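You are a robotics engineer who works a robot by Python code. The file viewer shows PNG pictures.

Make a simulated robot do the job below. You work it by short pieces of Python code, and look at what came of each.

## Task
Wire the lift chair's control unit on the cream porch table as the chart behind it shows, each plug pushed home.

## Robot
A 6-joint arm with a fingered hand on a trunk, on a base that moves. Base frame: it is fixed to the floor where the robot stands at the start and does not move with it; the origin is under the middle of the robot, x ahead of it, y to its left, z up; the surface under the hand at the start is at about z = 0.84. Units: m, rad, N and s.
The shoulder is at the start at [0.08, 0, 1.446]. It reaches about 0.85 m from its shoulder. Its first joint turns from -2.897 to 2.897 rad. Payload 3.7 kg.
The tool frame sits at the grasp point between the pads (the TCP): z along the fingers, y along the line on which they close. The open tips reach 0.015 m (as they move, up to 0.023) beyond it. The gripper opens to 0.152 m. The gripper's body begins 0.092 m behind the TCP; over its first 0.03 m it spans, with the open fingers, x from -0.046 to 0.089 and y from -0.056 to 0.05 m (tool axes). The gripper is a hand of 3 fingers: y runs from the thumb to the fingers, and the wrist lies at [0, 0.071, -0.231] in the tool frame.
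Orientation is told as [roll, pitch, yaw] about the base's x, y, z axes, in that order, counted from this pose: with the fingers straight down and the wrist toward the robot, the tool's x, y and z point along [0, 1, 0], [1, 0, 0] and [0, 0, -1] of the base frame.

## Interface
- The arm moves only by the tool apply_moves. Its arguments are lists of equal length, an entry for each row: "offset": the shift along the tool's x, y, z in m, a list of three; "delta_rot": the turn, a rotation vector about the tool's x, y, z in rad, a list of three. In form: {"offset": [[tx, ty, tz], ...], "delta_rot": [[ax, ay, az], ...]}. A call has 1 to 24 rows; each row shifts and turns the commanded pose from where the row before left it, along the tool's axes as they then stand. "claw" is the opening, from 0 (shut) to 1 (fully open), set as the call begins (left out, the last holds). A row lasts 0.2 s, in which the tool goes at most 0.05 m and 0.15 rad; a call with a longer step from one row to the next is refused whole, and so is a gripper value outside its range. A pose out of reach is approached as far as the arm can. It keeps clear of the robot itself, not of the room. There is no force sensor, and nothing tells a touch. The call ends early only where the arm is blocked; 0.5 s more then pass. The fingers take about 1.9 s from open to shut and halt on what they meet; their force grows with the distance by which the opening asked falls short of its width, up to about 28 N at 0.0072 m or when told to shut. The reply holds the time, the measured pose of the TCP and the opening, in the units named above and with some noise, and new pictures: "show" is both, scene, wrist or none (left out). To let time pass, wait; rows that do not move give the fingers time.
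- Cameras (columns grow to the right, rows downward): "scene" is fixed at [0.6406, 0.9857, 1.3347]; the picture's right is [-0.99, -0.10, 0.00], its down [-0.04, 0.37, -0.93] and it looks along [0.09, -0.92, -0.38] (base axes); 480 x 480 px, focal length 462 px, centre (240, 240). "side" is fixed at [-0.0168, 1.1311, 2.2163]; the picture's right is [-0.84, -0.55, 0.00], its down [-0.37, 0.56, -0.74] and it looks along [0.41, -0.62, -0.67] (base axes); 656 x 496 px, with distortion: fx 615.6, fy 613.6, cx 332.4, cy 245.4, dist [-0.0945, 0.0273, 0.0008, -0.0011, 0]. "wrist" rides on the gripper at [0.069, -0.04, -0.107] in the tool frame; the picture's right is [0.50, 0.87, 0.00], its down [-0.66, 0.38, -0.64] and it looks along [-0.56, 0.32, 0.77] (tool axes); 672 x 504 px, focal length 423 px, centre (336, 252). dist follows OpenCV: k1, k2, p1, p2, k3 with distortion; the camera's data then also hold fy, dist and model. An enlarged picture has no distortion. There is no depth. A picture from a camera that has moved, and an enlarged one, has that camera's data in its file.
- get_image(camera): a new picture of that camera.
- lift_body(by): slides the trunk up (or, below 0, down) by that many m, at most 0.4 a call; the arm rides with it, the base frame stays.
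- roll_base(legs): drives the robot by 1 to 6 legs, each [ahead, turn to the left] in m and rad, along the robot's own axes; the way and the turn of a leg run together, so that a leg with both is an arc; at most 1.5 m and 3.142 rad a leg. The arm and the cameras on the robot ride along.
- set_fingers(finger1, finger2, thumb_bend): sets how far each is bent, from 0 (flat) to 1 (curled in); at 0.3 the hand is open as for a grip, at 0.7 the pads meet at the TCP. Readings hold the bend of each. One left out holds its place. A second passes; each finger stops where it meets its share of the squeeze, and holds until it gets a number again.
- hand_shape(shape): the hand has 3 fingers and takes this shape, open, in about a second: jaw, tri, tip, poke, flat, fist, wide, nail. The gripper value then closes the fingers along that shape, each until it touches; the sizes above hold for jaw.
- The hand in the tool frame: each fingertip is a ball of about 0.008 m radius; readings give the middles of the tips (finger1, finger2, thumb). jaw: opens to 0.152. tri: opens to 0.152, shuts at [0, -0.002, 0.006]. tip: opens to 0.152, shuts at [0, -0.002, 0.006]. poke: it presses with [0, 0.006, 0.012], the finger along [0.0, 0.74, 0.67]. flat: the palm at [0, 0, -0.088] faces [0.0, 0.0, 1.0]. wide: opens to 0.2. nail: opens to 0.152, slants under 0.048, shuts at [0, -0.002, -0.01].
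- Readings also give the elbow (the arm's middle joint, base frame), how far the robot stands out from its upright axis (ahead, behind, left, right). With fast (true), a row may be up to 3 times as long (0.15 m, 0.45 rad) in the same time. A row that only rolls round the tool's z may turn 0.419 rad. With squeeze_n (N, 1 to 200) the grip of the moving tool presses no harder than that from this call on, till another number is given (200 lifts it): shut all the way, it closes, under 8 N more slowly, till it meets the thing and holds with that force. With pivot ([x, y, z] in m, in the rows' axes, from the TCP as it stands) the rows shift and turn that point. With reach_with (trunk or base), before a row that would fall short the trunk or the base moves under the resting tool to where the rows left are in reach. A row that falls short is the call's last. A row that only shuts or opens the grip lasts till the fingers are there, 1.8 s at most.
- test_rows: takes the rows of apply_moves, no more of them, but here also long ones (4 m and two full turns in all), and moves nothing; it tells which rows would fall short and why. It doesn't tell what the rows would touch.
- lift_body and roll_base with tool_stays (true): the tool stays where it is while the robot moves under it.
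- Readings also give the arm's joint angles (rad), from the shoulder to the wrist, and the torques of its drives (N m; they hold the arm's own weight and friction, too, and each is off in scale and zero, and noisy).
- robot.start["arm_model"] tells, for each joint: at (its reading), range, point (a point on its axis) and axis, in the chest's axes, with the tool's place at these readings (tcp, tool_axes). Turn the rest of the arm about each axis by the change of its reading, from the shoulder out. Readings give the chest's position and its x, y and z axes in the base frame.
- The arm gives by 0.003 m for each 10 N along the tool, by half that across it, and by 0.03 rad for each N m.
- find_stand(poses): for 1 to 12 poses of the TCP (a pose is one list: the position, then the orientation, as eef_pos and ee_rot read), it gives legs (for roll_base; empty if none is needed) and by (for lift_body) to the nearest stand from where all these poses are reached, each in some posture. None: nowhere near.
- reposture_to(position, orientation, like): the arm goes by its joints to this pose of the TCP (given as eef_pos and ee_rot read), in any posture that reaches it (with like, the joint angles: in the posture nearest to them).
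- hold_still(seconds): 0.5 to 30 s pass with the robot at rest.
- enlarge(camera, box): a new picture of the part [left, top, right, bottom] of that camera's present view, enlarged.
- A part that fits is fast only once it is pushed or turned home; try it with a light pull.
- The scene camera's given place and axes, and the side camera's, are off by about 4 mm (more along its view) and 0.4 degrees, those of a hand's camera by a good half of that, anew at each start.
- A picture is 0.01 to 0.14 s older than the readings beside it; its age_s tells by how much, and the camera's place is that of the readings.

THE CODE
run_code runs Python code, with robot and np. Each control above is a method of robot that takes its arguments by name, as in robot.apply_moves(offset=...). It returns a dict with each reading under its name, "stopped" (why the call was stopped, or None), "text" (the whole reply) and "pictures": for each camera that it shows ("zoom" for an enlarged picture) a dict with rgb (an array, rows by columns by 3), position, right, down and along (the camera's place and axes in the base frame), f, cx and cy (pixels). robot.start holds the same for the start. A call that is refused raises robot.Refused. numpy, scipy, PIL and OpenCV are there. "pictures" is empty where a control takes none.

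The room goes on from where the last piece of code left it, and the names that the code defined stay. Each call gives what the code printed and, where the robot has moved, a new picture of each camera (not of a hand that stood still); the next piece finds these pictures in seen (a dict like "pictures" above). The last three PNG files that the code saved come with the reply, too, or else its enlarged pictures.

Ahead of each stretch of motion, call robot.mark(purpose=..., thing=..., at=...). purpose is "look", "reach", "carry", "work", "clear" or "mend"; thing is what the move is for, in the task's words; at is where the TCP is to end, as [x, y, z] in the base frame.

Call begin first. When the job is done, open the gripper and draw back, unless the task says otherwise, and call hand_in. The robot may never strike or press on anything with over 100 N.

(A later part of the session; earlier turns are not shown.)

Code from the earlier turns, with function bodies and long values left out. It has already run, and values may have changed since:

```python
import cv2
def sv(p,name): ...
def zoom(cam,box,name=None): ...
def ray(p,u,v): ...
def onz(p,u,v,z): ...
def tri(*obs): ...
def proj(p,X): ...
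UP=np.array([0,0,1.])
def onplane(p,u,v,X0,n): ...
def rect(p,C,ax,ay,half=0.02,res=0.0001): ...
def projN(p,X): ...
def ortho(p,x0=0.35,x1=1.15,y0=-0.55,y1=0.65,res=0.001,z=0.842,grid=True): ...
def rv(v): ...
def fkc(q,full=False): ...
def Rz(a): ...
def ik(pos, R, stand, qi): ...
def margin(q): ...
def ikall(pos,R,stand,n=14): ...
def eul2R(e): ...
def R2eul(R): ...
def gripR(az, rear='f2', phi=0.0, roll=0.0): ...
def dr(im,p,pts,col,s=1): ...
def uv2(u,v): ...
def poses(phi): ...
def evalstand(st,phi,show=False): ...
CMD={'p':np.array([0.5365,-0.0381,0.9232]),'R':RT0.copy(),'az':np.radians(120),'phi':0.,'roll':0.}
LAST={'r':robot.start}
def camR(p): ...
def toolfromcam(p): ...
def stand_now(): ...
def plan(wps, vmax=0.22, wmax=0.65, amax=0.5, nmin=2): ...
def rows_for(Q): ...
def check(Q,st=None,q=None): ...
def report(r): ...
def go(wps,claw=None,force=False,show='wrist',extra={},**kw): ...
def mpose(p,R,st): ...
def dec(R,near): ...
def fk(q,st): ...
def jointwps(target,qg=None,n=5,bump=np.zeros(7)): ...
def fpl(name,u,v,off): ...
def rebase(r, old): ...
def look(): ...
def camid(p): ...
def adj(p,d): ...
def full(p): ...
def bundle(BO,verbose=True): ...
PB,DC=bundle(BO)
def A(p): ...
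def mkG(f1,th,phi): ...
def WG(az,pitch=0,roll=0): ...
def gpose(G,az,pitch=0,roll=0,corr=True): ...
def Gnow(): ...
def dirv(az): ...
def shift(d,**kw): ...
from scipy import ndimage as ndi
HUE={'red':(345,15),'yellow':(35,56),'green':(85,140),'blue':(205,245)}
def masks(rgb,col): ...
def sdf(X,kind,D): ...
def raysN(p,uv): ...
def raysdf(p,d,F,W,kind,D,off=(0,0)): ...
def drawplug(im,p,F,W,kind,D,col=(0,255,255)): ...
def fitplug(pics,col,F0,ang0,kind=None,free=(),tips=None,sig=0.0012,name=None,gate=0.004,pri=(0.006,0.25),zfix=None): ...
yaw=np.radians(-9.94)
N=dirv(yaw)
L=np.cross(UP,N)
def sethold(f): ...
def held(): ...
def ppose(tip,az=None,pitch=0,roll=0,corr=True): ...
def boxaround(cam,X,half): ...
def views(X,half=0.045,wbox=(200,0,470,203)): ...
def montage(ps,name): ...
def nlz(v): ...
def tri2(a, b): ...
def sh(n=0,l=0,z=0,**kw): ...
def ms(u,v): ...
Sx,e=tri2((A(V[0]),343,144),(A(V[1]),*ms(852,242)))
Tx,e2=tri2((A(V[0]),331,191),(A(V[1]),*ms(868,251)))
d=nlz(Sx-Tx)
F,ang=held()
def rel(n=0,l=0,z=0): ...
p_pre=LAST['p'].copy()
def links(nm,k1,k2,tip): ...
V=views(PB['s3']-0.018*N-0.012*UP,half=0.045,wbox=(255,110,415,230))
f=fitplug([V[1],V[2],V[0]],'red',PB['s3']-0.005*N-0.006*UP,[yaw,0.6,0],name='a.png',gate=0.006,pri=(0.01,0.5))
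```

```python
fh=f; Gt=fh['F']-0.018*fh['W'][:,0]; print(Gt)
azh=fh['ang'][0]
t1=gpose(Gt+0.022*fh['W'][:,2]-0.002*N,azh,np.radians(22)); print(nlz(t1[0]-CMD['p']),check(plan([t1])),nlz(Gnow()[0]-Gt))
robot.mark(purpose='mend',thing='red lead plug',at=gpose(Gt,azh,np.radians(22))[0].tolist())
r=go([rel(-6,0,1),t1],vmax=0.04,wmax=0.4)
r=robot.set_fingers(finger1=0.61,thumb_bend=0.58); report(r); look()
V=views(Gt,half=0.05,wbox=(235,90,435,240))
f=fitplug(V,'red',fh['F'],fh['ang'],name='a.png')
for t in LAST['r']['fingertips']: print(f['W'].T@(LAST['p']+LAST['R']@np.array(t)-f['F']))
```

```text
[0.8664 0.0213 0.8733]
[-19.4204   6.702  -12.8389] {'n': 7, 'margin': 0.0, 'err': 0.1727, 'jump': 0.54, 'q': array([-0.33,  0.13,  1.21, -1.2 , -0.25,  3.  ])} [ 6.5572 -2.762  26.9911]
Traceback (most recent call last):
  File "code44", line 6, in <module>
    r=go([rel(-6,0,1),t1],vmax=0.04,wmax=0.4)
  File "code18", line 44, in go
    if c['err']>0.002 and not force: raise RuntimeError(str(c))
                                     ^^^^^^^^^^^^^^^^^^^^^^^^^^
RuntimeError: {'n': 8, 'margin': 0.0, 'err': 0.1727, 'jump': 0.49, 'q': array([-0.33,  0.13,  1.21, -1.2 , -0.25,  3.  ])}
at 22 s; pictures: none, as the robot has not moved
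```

```python
print(np.degrees([CMD['az'],CMD['phi'],CMD['roll']]))
for azd in (-20,-12):
  for ro in (0,-15,-25):
    out=[]
    for pi in (5,12,17,22):
        t=gpose(Gt,np.radians(azd),np.radians(pi),np.radians(ro)); c=check(plan([t],vmax=0.05,wmax=0.2)); out.append((pi,c['err'],c['q'][3:].tolist()))
    print(azd,ro,out)
```

```text
[-14.0891  24.1664  -9.9165]
-20 0 [(5, 0.0, [-0.06, -0.43, 2.51]), (12, 0.0, [-0.33, -0.27, 2.73]), (17, 0.0532, [-0.8, -0.17, 3.0]), (22, 0.3126, [-1.61, -0.28, 3.0])]
-20 -15 [(5, 0.0, [-0.51, -0.56, 2.8]), (12, 0.0278, [-0.83, -0.46, 3.0]), (17, 0.1291, [-1.16, -0.43, 3.0]), (22, 0.3359, [-1.75, -0.54, 3.0])]
-20 -25 [(5, 0.0, [-0.75, -0.62, 2.95]), (12, 0.0834, [-1.07, -0.57, 3.0]), (17, 0.225, [-1.48, -0.58, 3.0]), (22, 0.3417, [-1.74, -0.63, 3.0])]
-12 0 [(5, 0.0, [0.32, -0.47, 2.06]), (12, 0.0, [0.37, -0.29, 1.96]), (17, 0.0, [0.55, -0.15, 1.75]), (22, 0.0, [2.06, -0.06, 0.21])]
-12 -15 [(5, 0.0, [-0.24, -0.52, 2.44]), (12, 0.0, [-0.5, -0.37, 2.67]), (17, 0.0062, [-0.86, -0.28, 3.0]), (22, 0.1864, [-1.44, -0.28, 3.0])]
-12 -25 [(5, 0.0, [-0.55, -0.57, 2.65]), (12, 0.0, [-0.86, -0.46, 2.95]), (17, 0.0854, [-1.19, -0.43, 3.0]), (22, 0.2897, [-1.77, -0.51, 3.0])]
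at 22 s; pictures: none, as the robot has not moved
```

```python
Gt=fh['F']-0.020*fh['W'][:,0]; azh=np.radians(-15)
t1=gpose(Gt+0.021*fh['W'][:,2]-0.003*N,azh,np.radians(12),np.radians(2)); print(nlz(t1[0]-CMD['p']),check(plan([t1])))
r=go([rel(-6,0,0.5),t1],vmax=0.04,wmax=0.4)
r=robot.set_fingers(finger1=0.61,thumb_bend=0.58); report(r); look()
V=views(Gt,half=0.05,wbox=(235,70,435,220))
f=fitplug(V,'red',fh['F'],fh['ang'],name='a.png')
for t in LAST['r']['fingertips']: print(f['W'].T@(LAST['p']+LAST['R']@np.array(t)-f['F']))
```

```text
[-22.319    6.2352 -13.3471] {'n': 5, 'margin': 0.757, 'err': 0.0, 'jump': 0.17, 'q': array([-0.18,  0.11,  1.34,  0.14, -0.33,  2.24])}
t 23.1 stop None eef [0.8399 0.0315 0.8853] cam-cmd [-1.9  1.9  1.4] mm rot [-0.29  0.25  0.33] deg eef-cmd [-3.5  2.9  0.9]
  bend [0.71, 0.95, 0.69] tips [[0.0038, 0.002, 0.008], [0.0179, -0.0099, -0.0384], [-0.0002, -0.0092, 0.0031]] q [-0.18, 0.106, 0.0, 1.349, 0.14, -0.346, 2.243] tau [0.24, 8.0, 1.17, 5.9, -0.08, 0.92, -0.13]
t 24.1 stop None eef [0.8403 0.0313 0.8855] eef-cmd [-3.1  2.7  1.1]
  bend [0.62, 0.95, 0.58] tips [[0.0198, 0.0122, 0.0069], [0.0179, -0.0099, -0.0384], [-0.0008, -0.0258, 0.0006]] q [-0.178, 0.106, 0.0, 1.349, 0.141, -0.347, 2.241] tau [-0.23, 8.09, 1.12, 5.9, -0.22, 0.9, -0.12]
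cam-cmd [-1.5  1.6  1.6] rot [-0.3   0.27  0.36]
fit F [0.8802 0.016  0.8836] az,pitch,roll [-20.7  34.8   0. ] offs [0. 0. 0. 0. 0. 0. 0. 0. 0.] {} n [0, 0, 0] med 0.0
[-0.0195 -0.0206  0.0215]
[-0.0152  0.0043  0.0652]
[-0.0212  0.023   0.0235]
at 24 s; pictures: scene, wrist, side, a.png
```

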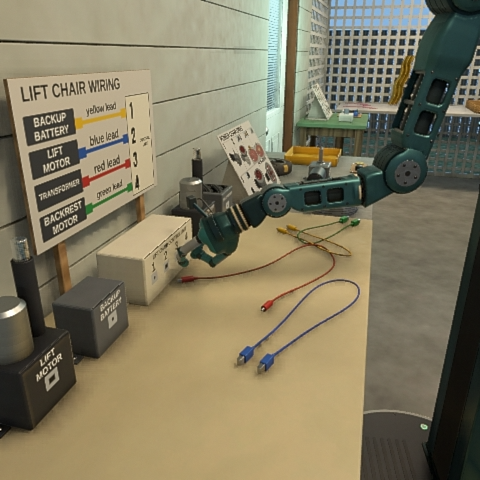

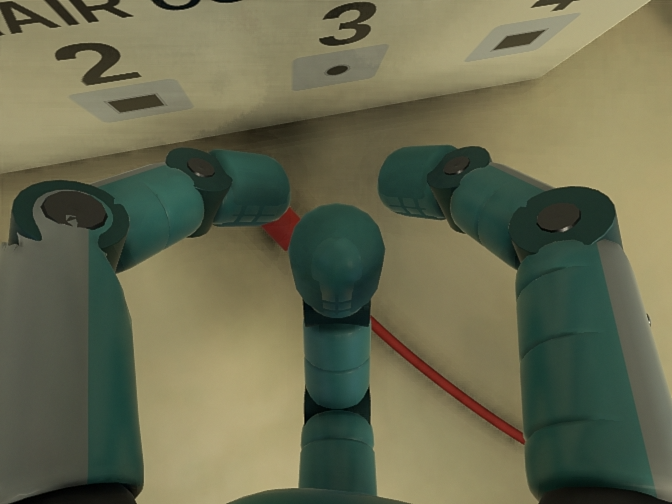

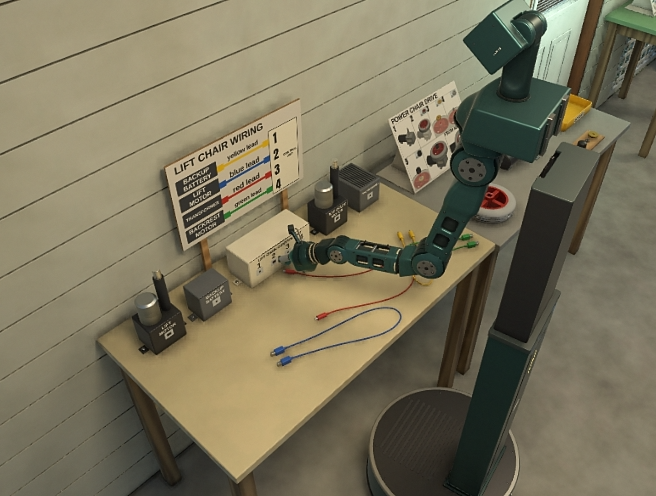

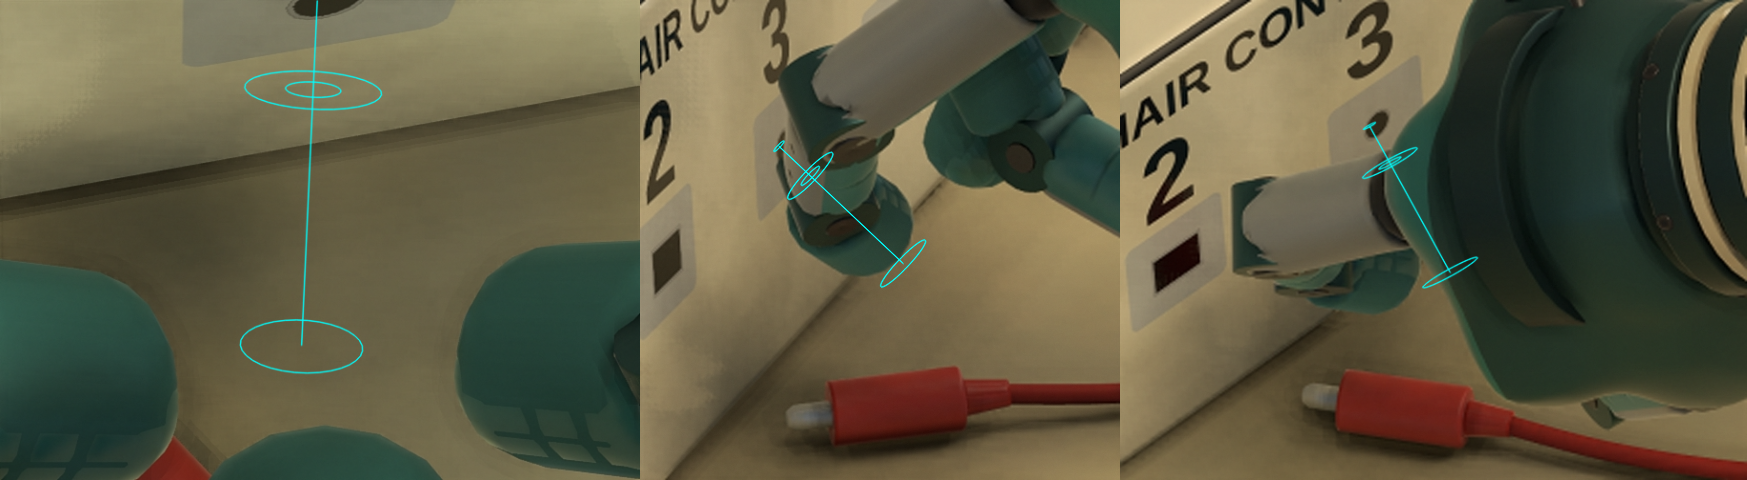

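```python
V=views(np.array([0.85,0.03,0.847]),half=0.04,wbox=(200,130,440,310))
X,e=tri((A(V[1]),*proj(A(V[1]),[0.86,0.04,0.846])),(A(V[2]),*proj(A(V[2]),[0.86,0.04,0.846])))
def blob(p,col,z,near=None,er=9):
    # centres of plug bodies on the plane z
    p=A(p); m,_=masks(p['rgb'],col); dt=ndi.distance_transform_edt(m); d=(np.array(near)-p['position'])@p['along']; thr=0.0045*p['f']/d
    lab,n=ndi.label(dt>thr); out=[]
    for i in range(1,n+1):
        vv,uu=np.nonzero(lab==i)
        if len(vv)>30:
            Xs=np.array([onz(p,u+.5,v+.5,z) for u,v in zip(uu[::7],vv[::7])]); c=Xs.mean(0); w_,e_=np.linalg.eigh(np.cov(Xs[:,:2].T)); out.append((c,round(np.degrees(np.arctan(e_[1,1]/e_[0,1])),1)))
    return out
print(blob(V[1],'red',0.846,[0.85,0.03,0.85]),blob(V[2],'red',0.846,[0.85,0.03,0.85]))
c,a=blob(V[2],'red',0.846,[0.85,0.03,0.85])[0]
f=fitplug([V[1],V[2],V[0]],'red',c+0.014*dirv(np.radians(a)),[np.radians(a),0,0],name='a.png',gate=0.005); print(nlz(f['tip']-Sx))
```

```text
[(array([0.8552, 0.0475, 0.846 ]), np.float64(23.8))] [(array([0.8557, 0.0464, 0.846 ]), np.float64(20.7))]
fit F [0.8692 0.052  0.8455] az,pitch,roll [21.9  0.2 -0. ] offs [ 0.  -0.  -0.2 -0.1  0.5 -0.2 -0.  -0.8 -0.1] {} n [137, 147, 117] med 0.16
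[-14.9761  39.9742 -43.7209]
at 24 s; pictures: a.png
```

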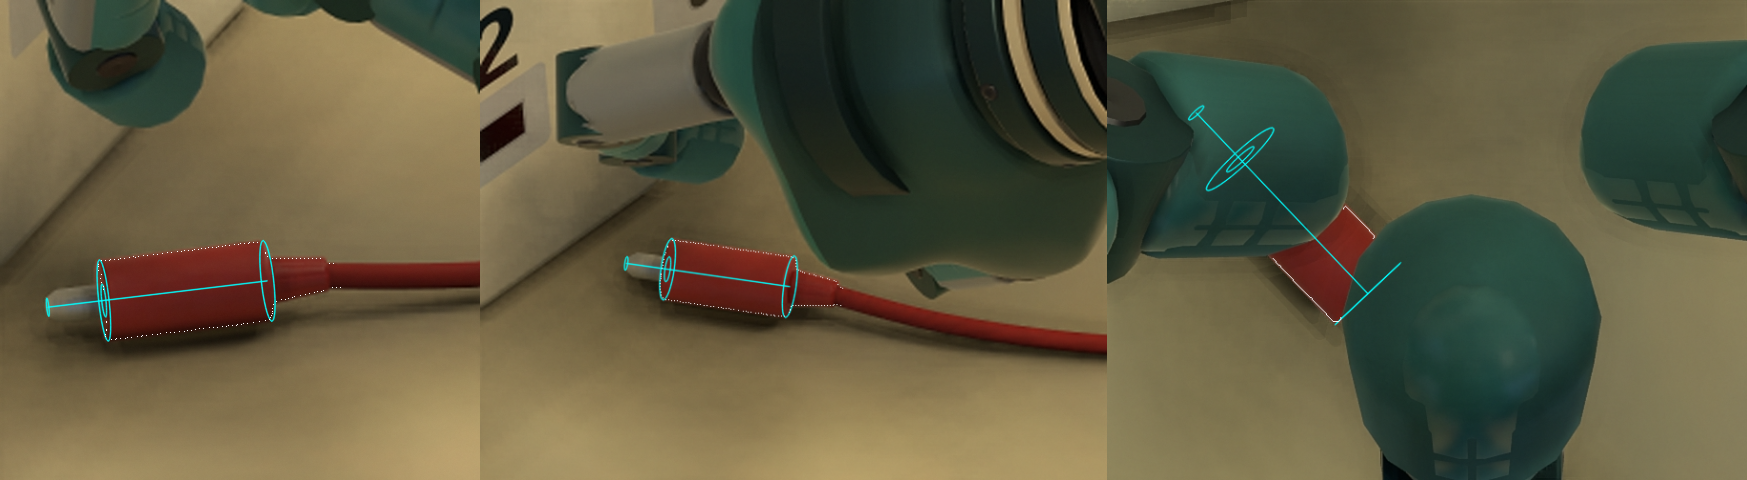

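```python
ZT=0.8387; fp=f; azp=fp['ang'][0]; G=fp['F']-0.019*dirv(azp); G[2]=ZT+0.0135
robot.mark(purpose='mend',thing='red lead plug',at=gpose(G,azp)[0].tolist())
t1=gpose(G+0.018*UP-0.004*dirv(azp),azp-0.08,0.03); t2=gpose(G,azp); print(check(plan([t1,t2])))
r=go([t1,t2],vmax=0.05,wmax=0.5)
def tipsrel(f):
    for nm,t in zip(('f1','f2','th'),LAST['r']['fingertips']):
        if nm!='f2': print(nm,(f['W'].T@(LAST['p']+LAST['R']@np.array(t)-f['F'])*1000).round(1))
V=views(G,half=0.04,wbox=(215,80,455,260)); f=fitplug(V,'red',fp['F'],fp['ang'],name='a.png'); tipsrel(f); print(Gnow()[0],G)
```

```text
{'n': 8, 'margin': 0.856, 'err': 0.0, 'jump': 0.24, 'q': array([ 0.06,  0.27,  1.1 ,  0.92, -0.97,  1.12])}
t 26.2 stop None eef [0.8396 0.0414 0.8495] cam-cmd [-1.9  1.3  0.9] mm rot [-0.   -0.06  0.04] deg eef-cmd [-4.9  0.9  0.3]
  bend [0.61, 0.95, 0.58] tips [[0.0211, 0.0123, 0.0072], [0.0179, -0.0099, -0.0384], [-0.0002, -0.0252, 0.0003]] q [0.065, 0.269, 0.0, 1.112, 0.92, -0.983, 1.122] tau [0.01, 10.32, 1.22, 5.98, 0.38, 0.18, -0.02]
fit F [0.869  0.0521 0.8457] az,pitch,roll [21.6 -0.1 -0. ] offs [ 0.   0.  -0.1 -0.5  0.  -0.2 -0.1  0.4 -0.2] {} n [134, 130, 179] med 0.17
f1 [-16.3 -22.1   7.4]
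th [-15.3  21.6   6.4]
[0.8512 0.0445 0.8515] [0.8516 0.0449 0.8522]
at 26 s; pictures: scene, wrist, side, a.png
```

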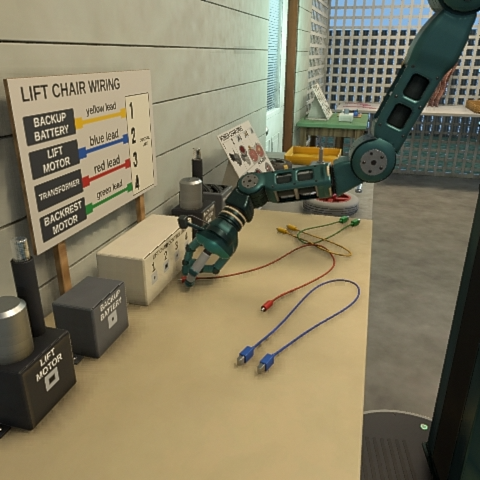

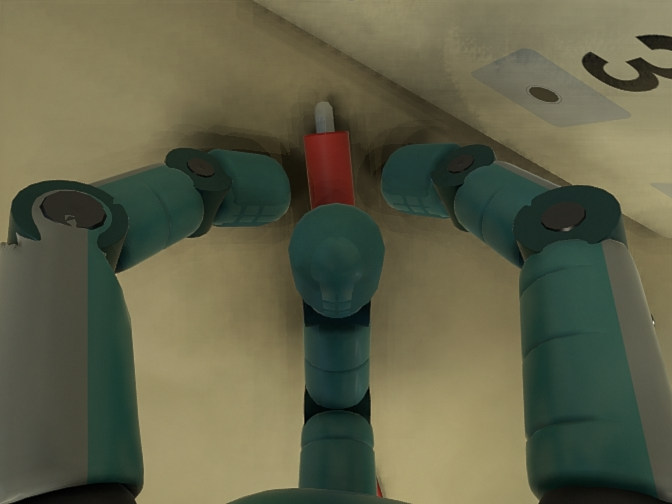

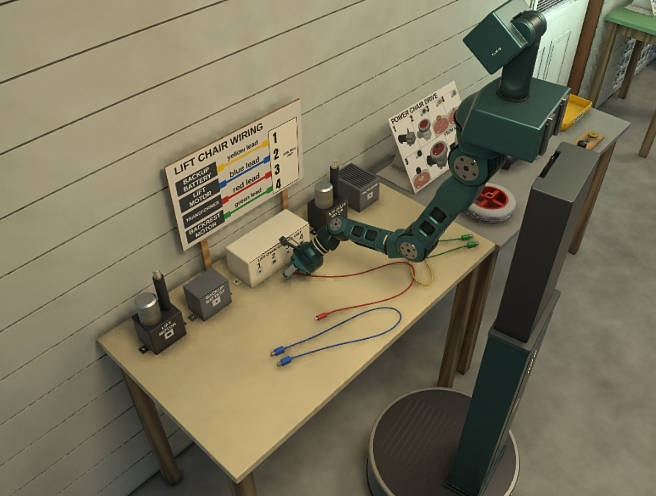

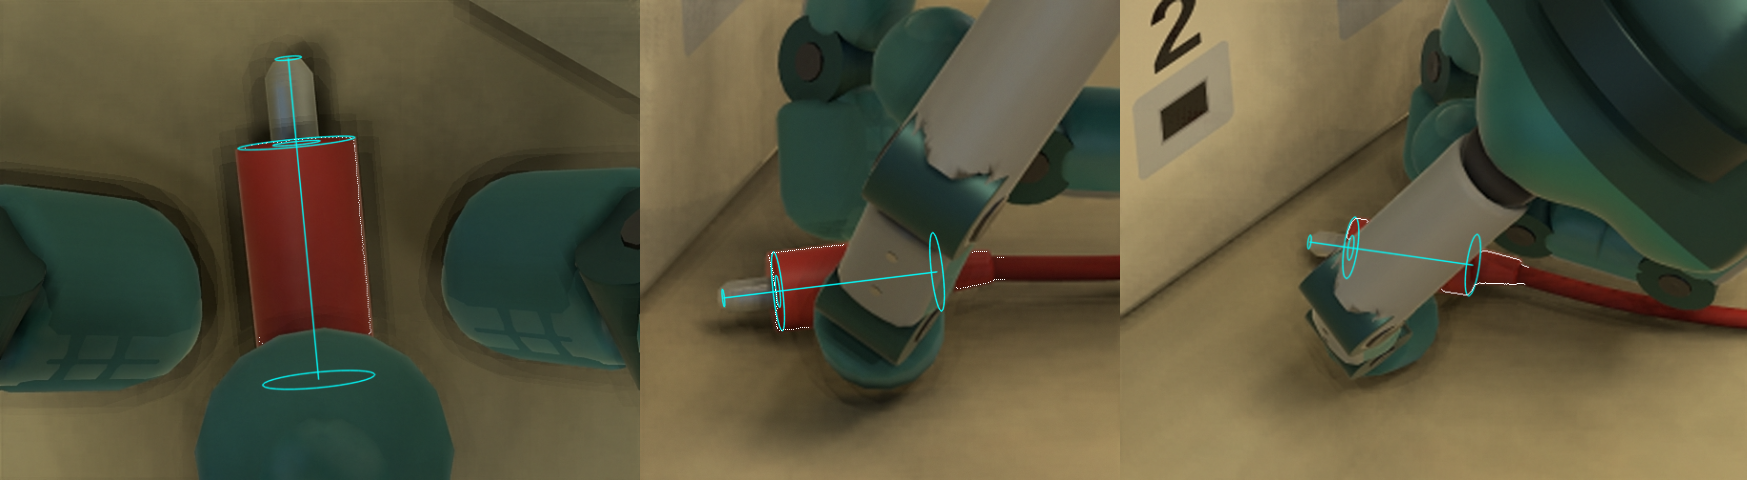

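```python
r=sh(0,0,-3,vmax=0.02,nmin=1)
V=views(G,half=0.04,wbox=(215,80,455,260)); f=fitplug(V,'red',fp['F'],fp['ang'],name='a.png'); tipsrel(f); print(Gnow()[0])
```

```text
t 26.9 stop None eef [0.8398 0.0418 0.8462] cam-cmd [-2.4  1.5  0.4] mm rot [ 0.09 -0.05  0.07] deg eef-cmd [-4.7  1.3 -0. ]
  bend [0.61, 0.95, 0.58] tips [[0.0211, 0.0123, 0.0072], [0.0179, -0.0099, -0.0384], [0.0005, -0.0238, -0.0024]] q [0.065, 0.272, 0.0, 1.094, 0.929, -0.974, 1.112] tau [-0.84, 9.76, 1.05, 4.56, 0.29, 0.32, -0.06]
fit F [0.8681 0.0524 0.8463] az,pitch,roll [21.7 -0.1 -0. ] offs [ 0.  -0.  -0.   0.3 -0.3 -0.2  0.4  0.5 -0.2] {} n [133, 131, 167] med 0.17
f1 [-16.  -22.3   3.3]
th [-16.4  20.4   4.9]
[0.8507 0.0447 0.848 ]
at 27 s; pictures: scene, wrist, side, a.png
```

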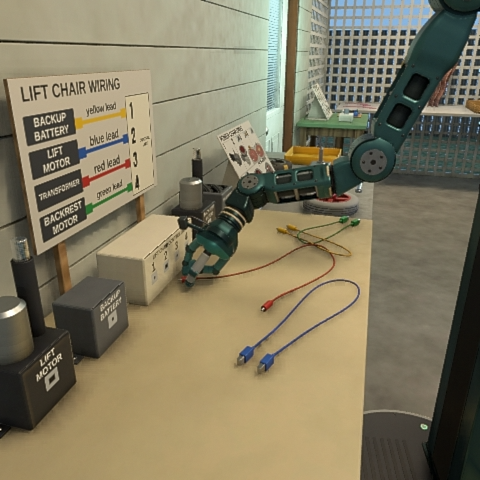

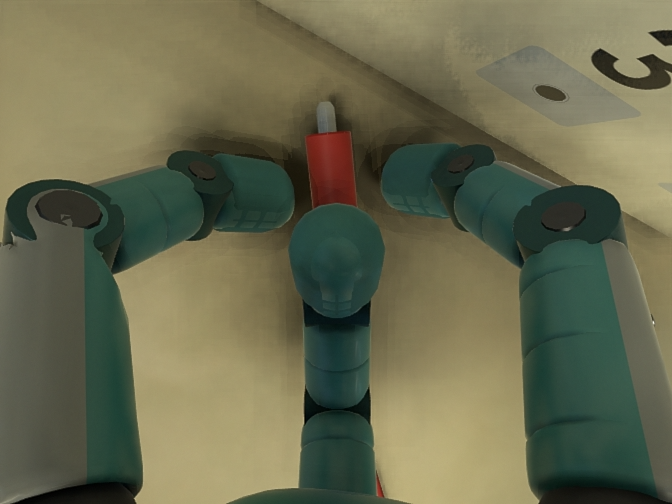

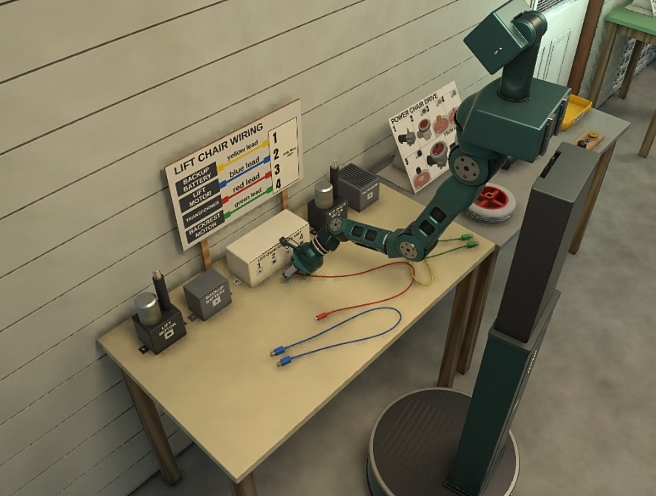

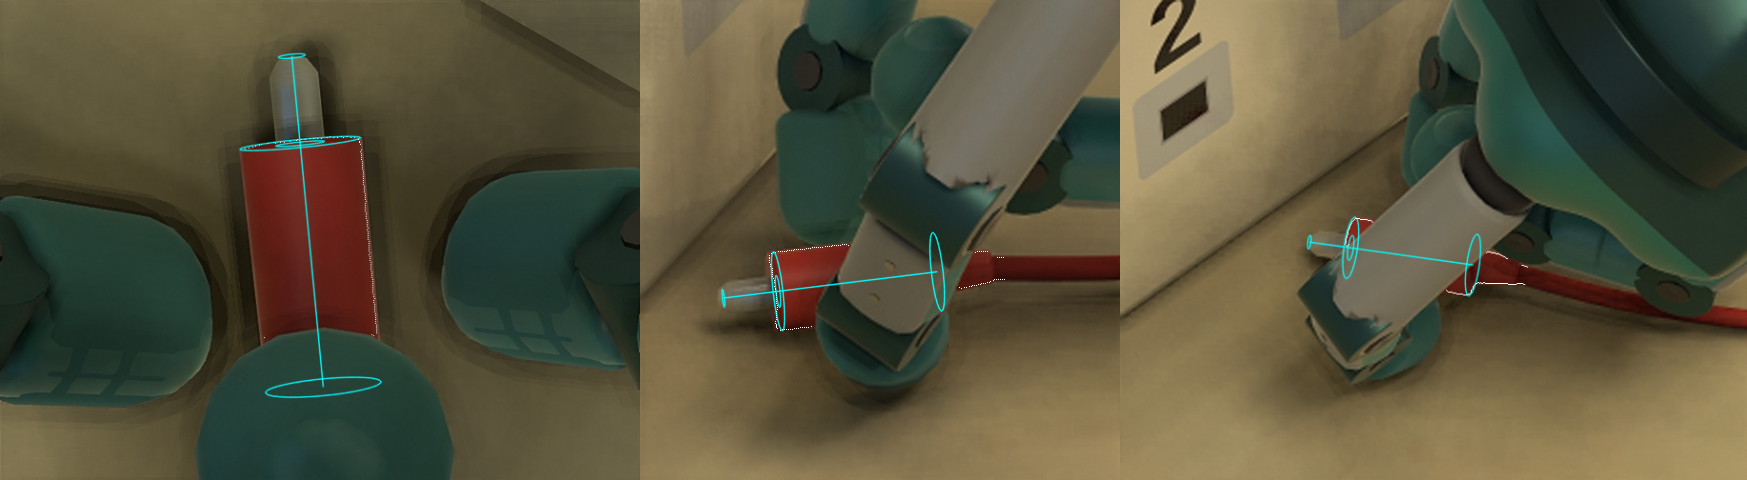

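```python
r=robot.set_fingers(finger1=0.78,thumb_bend=0.78); report(r); look()
V=views(G,half=0.04,wbox=(215,80,455,260)); f=fitplug(V,'red',fp['F'],fp['ang'],name='a.png'); tipsrel(f); print(Gnow()[0])
```

```text
t 28.2 stop None eef [0.8435 0.0409 0.8488] eef-cmd [-1.   0.4  2.6]
  bend [0.66, 0.95, 0.84] tips [[0.0149, 0.0096, 0.0043], [0.0182, -0.0101, -0.0392], [-0.0005, 0.013, -0.0108]] q [0.061, 0.274, 0.0, 1.101, 0.913, -0.972, 1.119] tau [-1.37, 4.78, 1.39, 2.12, 0.26, -0.69, 0.66]
cam-cmd [-0.1 -1.   4.7] rot [-0.59 -0.27  0.01]
fit F [0.8742 0.0495 0.8468] az,pitch,roll [11.6  5.   0. ] offs [ 0.   0.  -0.1 -1.5  0.6  0.  -1.6 -0.3  0. ] {} n [64, 102, 62] med 0.58
f1 [-20.2 -18.5   8.8]
th [-40.5 -14.5  15.6]
[0.853  0.0422 0.8523]
at 29 s; pictures: scene, wrist, side, a.png
```

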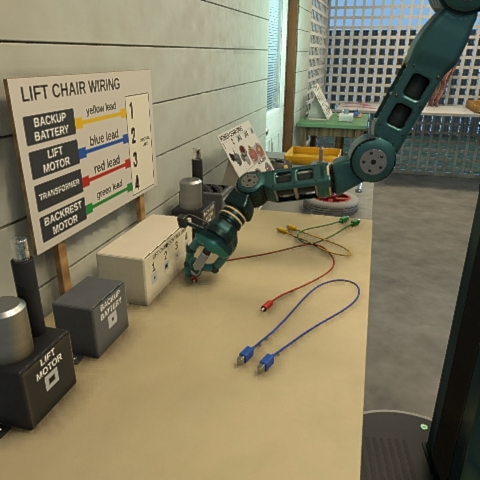

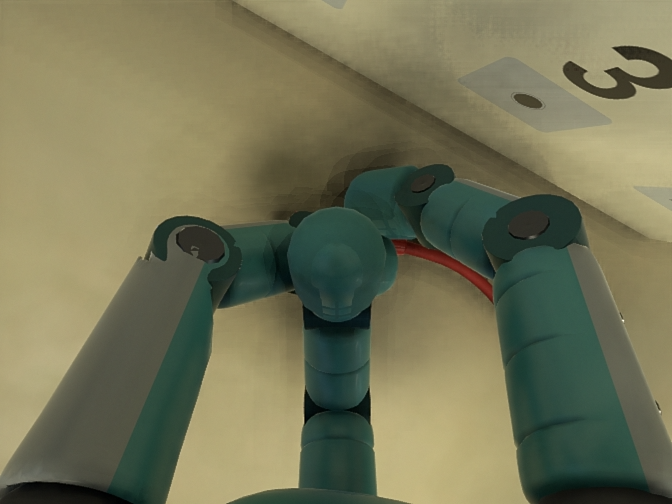

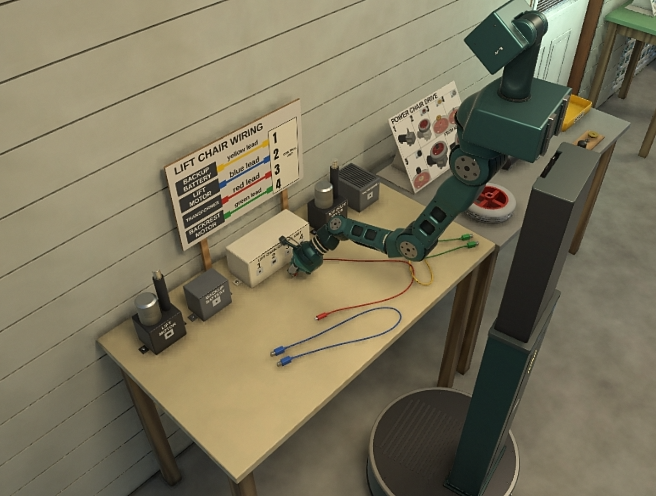

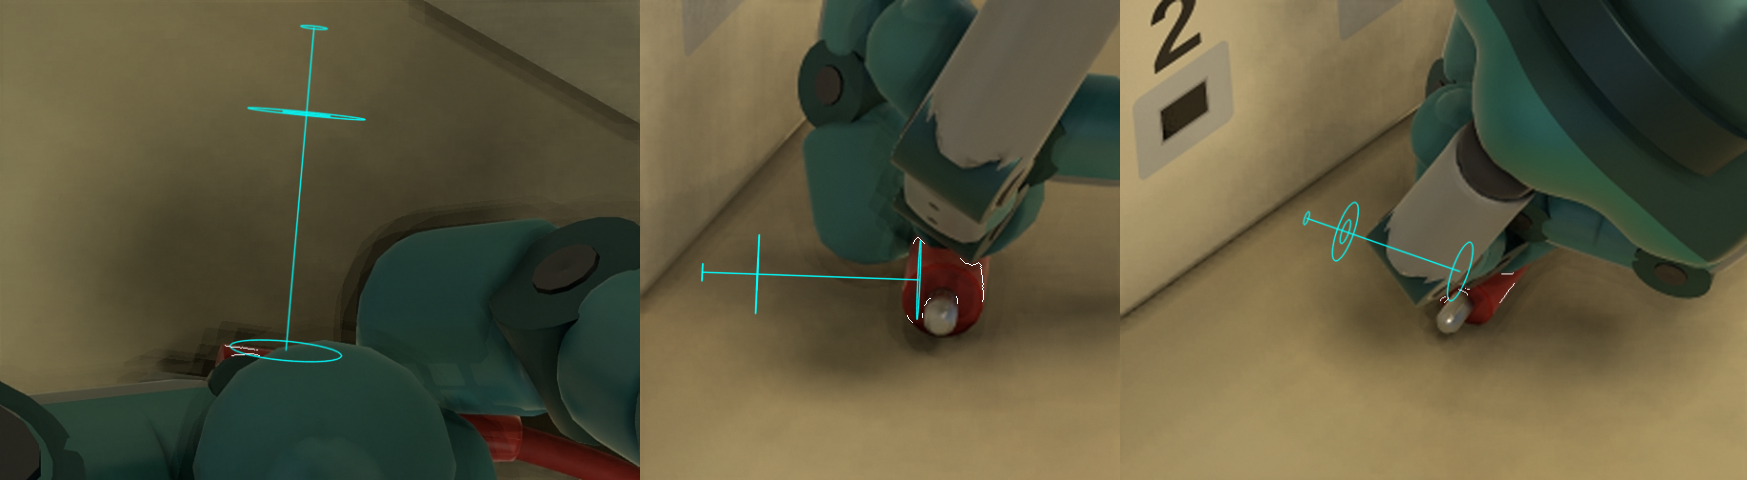

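```python
r=sh(-4,0,24,vmax=0.05)
r=robot.set_fingers(finger1=0.61,thumb_bend=0.58); report(r); look()
V=views(np.array([0.85,0.04,0.85]),half=0.05,wbox=(180,80,500,320)); montage(V,'a.png')
print(blob(V[1],'red',0.8455,[0.85,0.03,0.85]),blob(V[2],'red',0.8455,[0.85,0.03,0.85]))
```

```text
t 29.9 stop None eef [0.838  0.0431 0.8683] cam-cmd [-1.3  3.1 -0.1] mm rot [-0.39  0.21  0.16] deg eef-cmd [-2.6  1.9 -1.9]
  bend [0.72, 0.96, 0.81] tips [[0.0054, 0.0036, 0.0003], [0.0176, -0.0107, -0.0392], [-0.0002, 0.0107, -0.0114]] q [0.058, 0.239, 0.0, 1.241, 0.86, -1.042, 1.222] tau [0.07, 9.94, 1.18, 5.52, 0.55, 0.39, -0.09]
t 30.8 stop None eef [0.8376 0.0428 0.8697] eef-cmd [-3.   1.6 -0.5]
  bend [0.61, 0.95, 0.61] tips [[0.0223, 0.0125, 0.0057], [0.018, -0.0108, -0.0387], [-0.0006, -0.0196, 0.0]] q [0.058, 0.239, 0.0, 1.239, 0.86, -1.04, 1.222] tau [-0.38, 9.5, 1.23, 5.64, 0.44, 0.29, -0.07]
cam-cmd [-0.8  2.6 -0.1] rot [-0.39  0.16  0.1 ]
[(array([0.8363, 0.039 , 0.8455]), np.float64(64.0))] [(array([0.8361, 0.0367, 0.8455]), np.float64(62.1))]
at 31 s; pictures: scene, wrist, side, a.png
```

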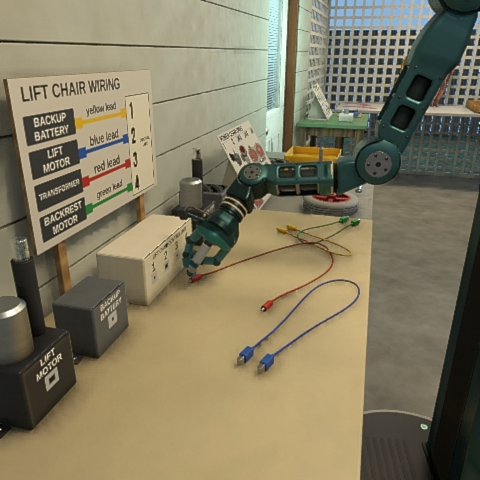

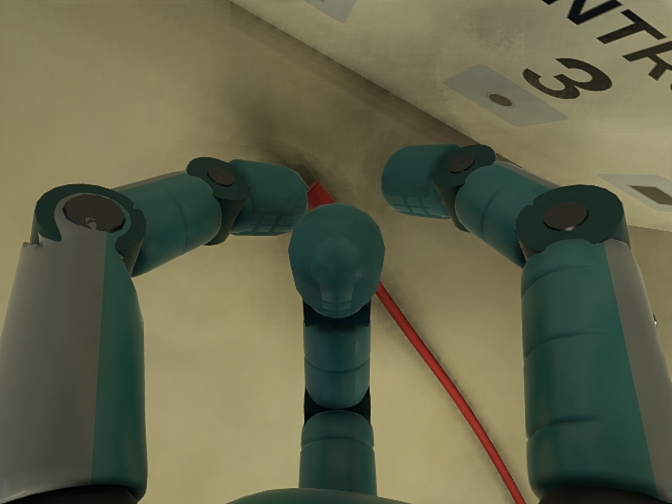

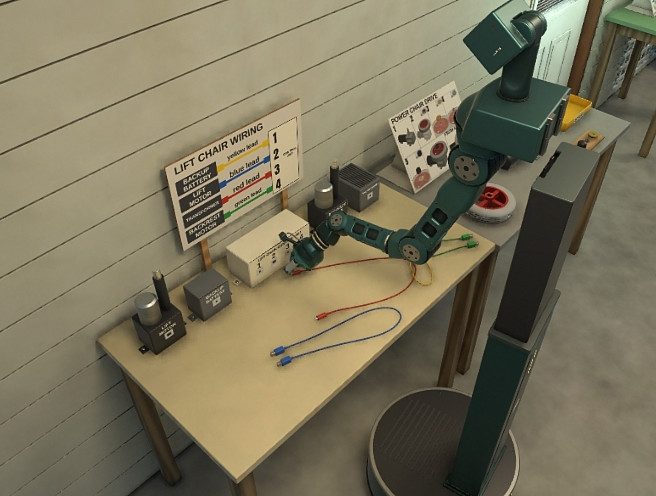

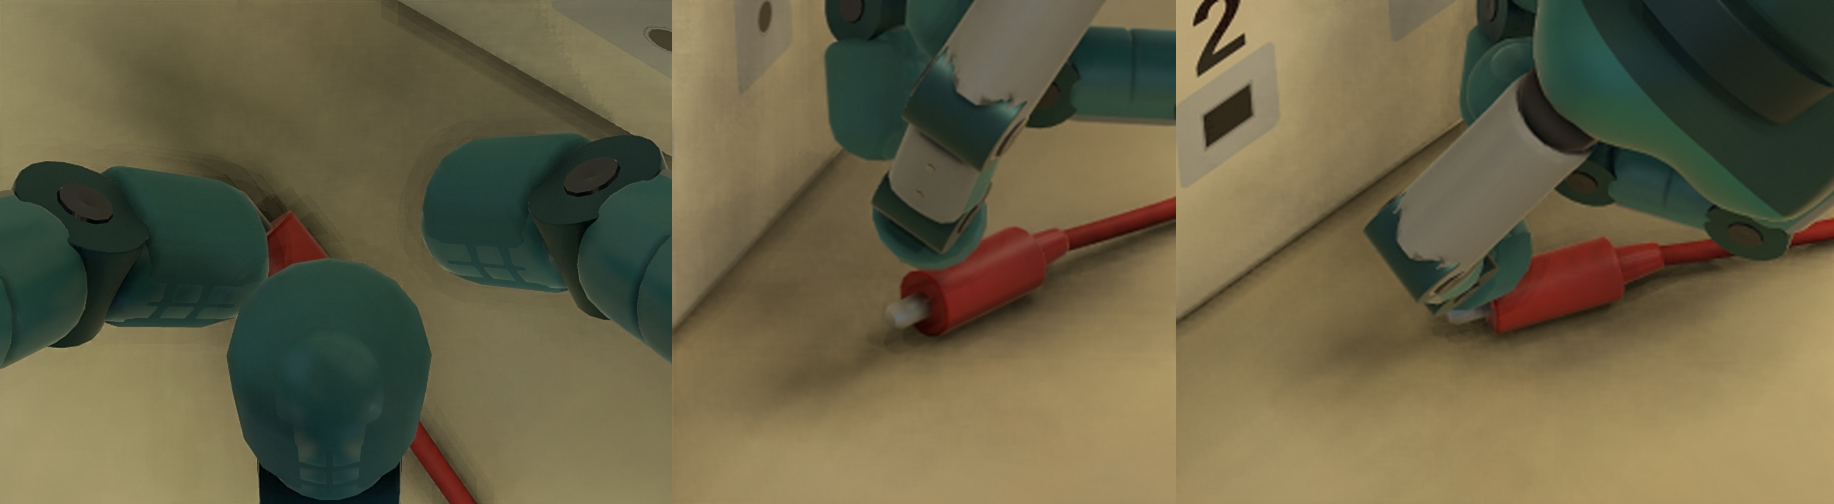

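```python
c,a=blob(V[2],'red',0.8455,[0.85,0.03,0.85])[0]
fp=fitplug([V[0],V[1],V[2]],'red',c+0.014*dirv(np.radians(a)),[np.radians(a),0,0],gate=0.005)
azp=fp['ang'][0]; G=fp['F']-0.019*dirv(azp); G[2]=ZT+0.0115
t1=gpose(G+0.017*UP,azp-0.1,0,np.radians(3)); t2=gpose(G,azp,0,np.radians(4)); print(check(plan([t1,t2])))
r=go([t1,t2],vmax=0.05,wmax=0.5)
V=views(G,half=0.04,wbox=(215,80,455,260)); f=fitplug(V,'red',fp['F'],fp['ang'],name='a.png'); tipsrel(f); print(Gnow()[0],G)
```

```text
fit F [0.846  0.0536 0.8465] az,pitch,roll [54.2 -0.7  0. ] offs [ 0.  -0.  -0.   1.1 -0.6 -0.2 -0.3  0.8 -0.2] {} n [73, 143, 168] med 0.22
{'n': 7, 'margin': 0.514, 'err': 0.0, 'jump': 0.2, 'q': array([ 0.23,  0.58,  0.57,  0.95, -1.47,  0.53])}
t 32.8 stop None eef [0.8262 0.0294 0.8489] cam-cmd [-2.   1.2 -0.7] mm rot [ 0.05 -0.21  0.06] deg eef-cmd [-3.7  0.8 -0. ]
  bend [0.61, 0.95, 0.58] tips [[0.0223, 0.0125, 0.0057], [0.018, -0.0108, -0.0387], [-0.0005, -0.0246, 0.0002]] q [0.234, 0.576, 0.0, 0.572, 0.948, -1.471, 0.527] tau [-0.5, 12.78, 1.73, 4.59, 0.59, -0.3, -0.01]
fit F [0.846  0.0524 0.846 ] az,pitch,roll [55.2  0.7 -0. ] offs [ 0.  -0.  -0.   1.3 -0.4 -0.1 -0.4  0.7 -0.1] {} n [137, 159, 238] med 0.18
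f1 [-17.1 -21.2   5.8]
th [-16.   22.7   5.7]
[0.8337 0.0367 0.8496] [0.8349 0.0382 0.8502]
at 33 s; pictures: scene, wrist, side, a.png
```

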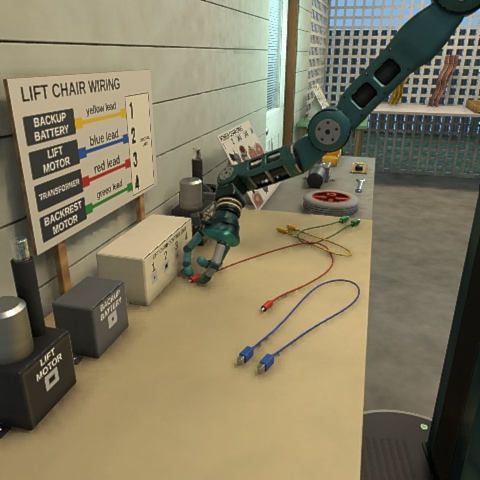

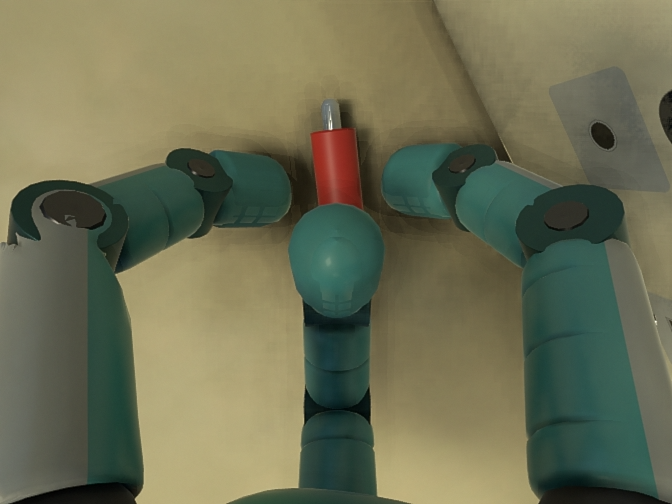

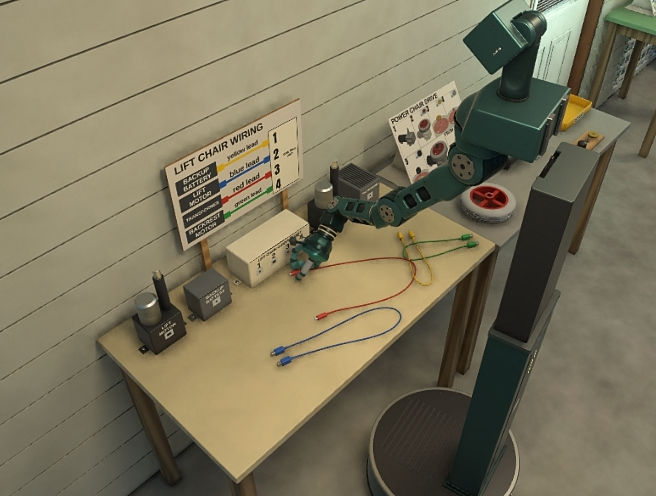

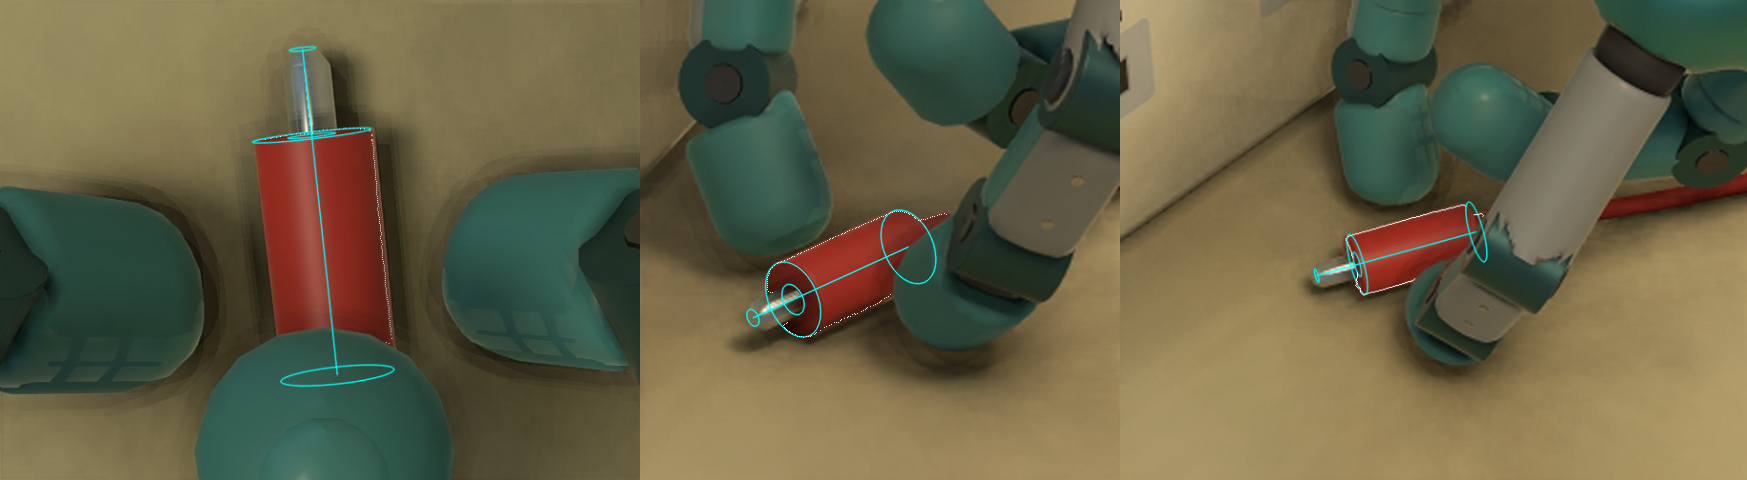

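```python
SMIN={'red':0.42,'yellow':0.68,'green':0.40,'blue':0.30}
def masks(rgb,col):
    im=cv2.GaussianBlur(rgb,(0,0),1.0).astype('f4')/255; h,s,v=cv2.split(cv2.cvtColor(im,cv2.COLOR_RGB2HSV))
    a,b=HUE[col]; hm=((h>a)|(h<b)) if a>b else ((h>a)&(h<b))
    m=hm&(s>SMIN[col])&(v>0.10); m=ndi.binary_opening(m,iterations=2)
    f=(h>150)&(h<200)&(s>0.2); f=ndi.binary_opening(f,iterations=3)
    return m,ndi.binary_dilation(f,iterations=7)
HUE['red']=(335,22)
r=robot.set_fingers(finger1=0.72,thumb_bend=0.69); report(r); look()
V=views(G,half=0.04,wbox=(215,80,455,260)); f=fitplug(V,'red',f['F'],f['ang'],name='a.png'); tipsrel(f); print(Gnow()[0])
```

```text
t 34.1 stop None eef [0.8313 0.0287 0.854 ] eef-cmd [1.4 0.1 5.1]
  bend [0.64, 0.95, 0.79] tips [[0.0146, 0.0089, 0.0098], [0.018, -0.0113, -0.0375], [0.0003, 0.0085, -0.0088]] q [0.234, 0.572, 0.0, 0.593, 0.949, -1.475, 0.532] tau [-0.16, 6.68, 1.1, 0.31, -0.56, -0.79, 1.01]
cam-cmd [3.5 0.6 5.3] rot [-0.09 -0.89  0.02]
fit F [0.8491 0.0555 0.8478] az,pitch,roll [51.8  3.7  0. ] offs [ 0.  -0.   0.   0.5 -0.5 -0.1 -0.3  0.6 -0. ] {} n [42, 78, 65] med 0.59
f1 [-19.  -19.9   4.8]
th [-37.6 -10.3  15.5]
[0.8392 0.0361 0.8557]
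at 34 s; pictures: scene, wrist, side, a.png
```

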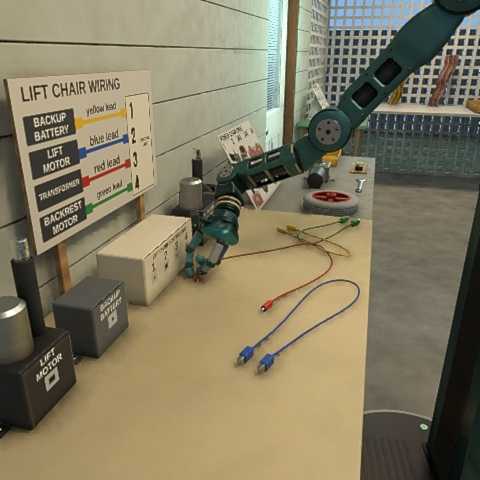

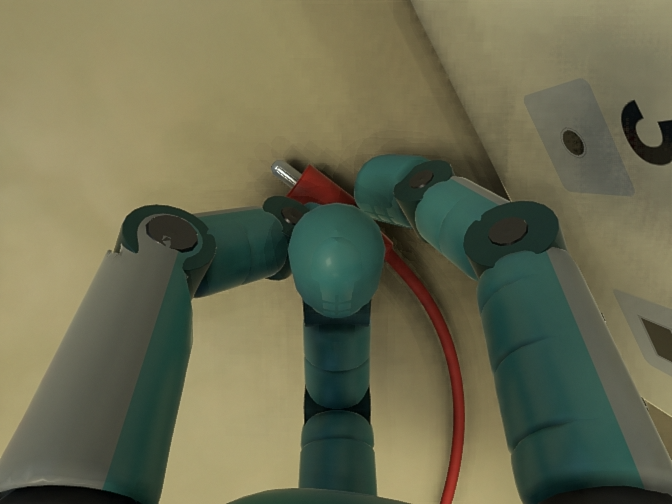

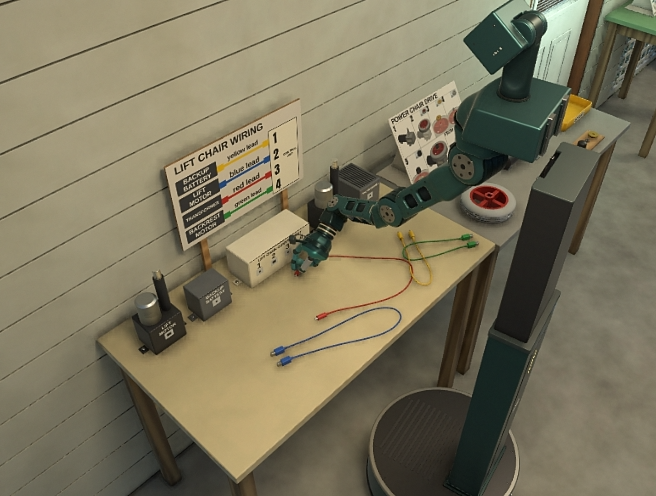

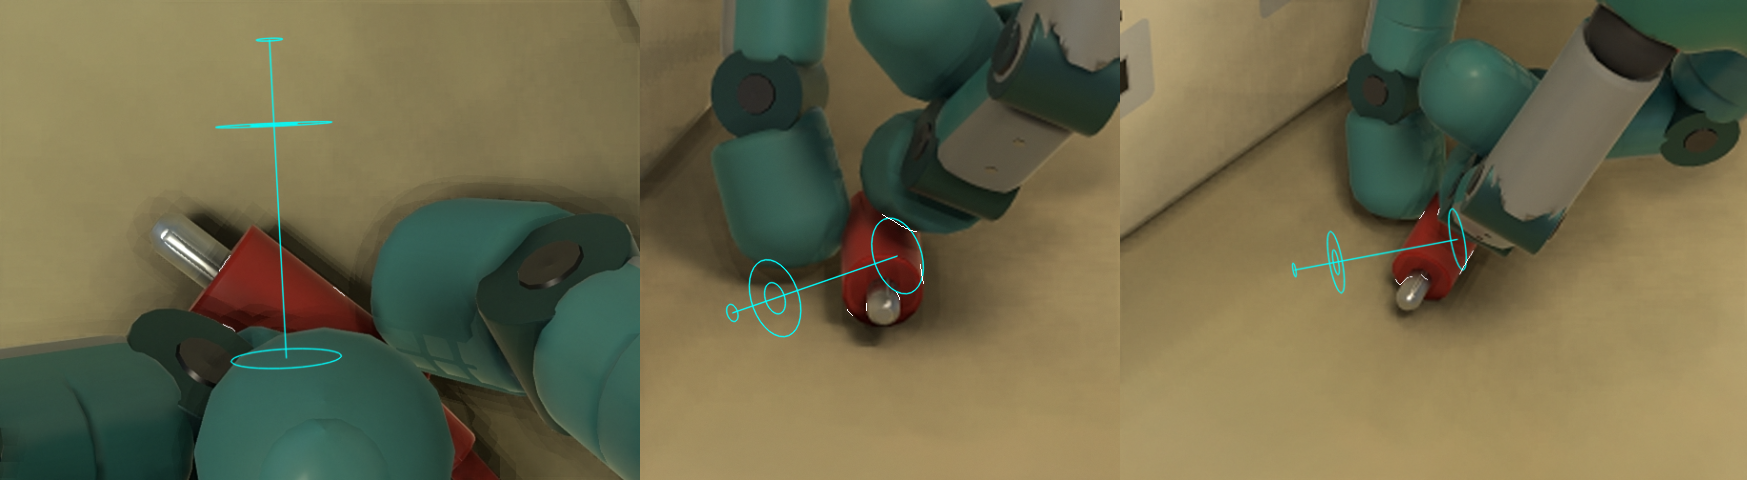

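```python
r=sh(-4,0,26,vmax=0.05)
r=robot.set_fingers(finger1=0.60,thumb_bend=0.63); report(r); look()
V=views(np.array([0.83,0.04,0.85]),half=0.05,wbox=(180,80,500,320)); montage(V,'a.png')
print(blob(V[1],'red',0.8455,[0.85,0.03,0.85]),blob(V[2],'red',0.8455,[0.85,0.03,0.85]))
```

```text
t 35.5 stop None eef [0.8232 0.0311 0.8759] cam-cmd [-1.6  2.  -0.1] mm rot [-0.02 -0.16 -0.05] deg eef-cmd [-2.7  1.8  1. ]
  bend [0.7, 0.95, 0.7] tips [[0.0077, 0.004, 0.0068], [0.0178, -0.0094, -0.038], [-0.0004, -0.0064, 0.0023]] q [0.234, 0.476, 0.0, 0.869, 0.939, -1.587, 0.689] tau [-0.3, 11.51, 1.48, 4.88, 0.67, -0.31, 0.03]
t 36.5 stop None eef [0.823  0.031  0.8756] eef-cmd [-2.9  1.7  0.7]
  bend [0.6, 0.95, 0.65] tips [[0.0242, 0.0139, 0.0056], [0.0178, -0.0094, -0.038], [0.0002, -0.0141, -0.0003]] q [0.234, 0.476, 0.0, 0.869, 0.939, -1.587, 0.689] tau [-0.09, 11.61, 1.52, 4.22, 0.66, -0.15, -0.02]
cam-cmd [-1.8  1.9 -0.3] rot [ 0.01 -0.15 -0.04]
[(array([0.8366, 0.0339, 0.8455]), np.float64(69.0))] [(array([0.841 , 0.0412, 0.8455]), np.float64(-58.7))]
at 37 s; pictures: scene, wrist, side, a.png
```

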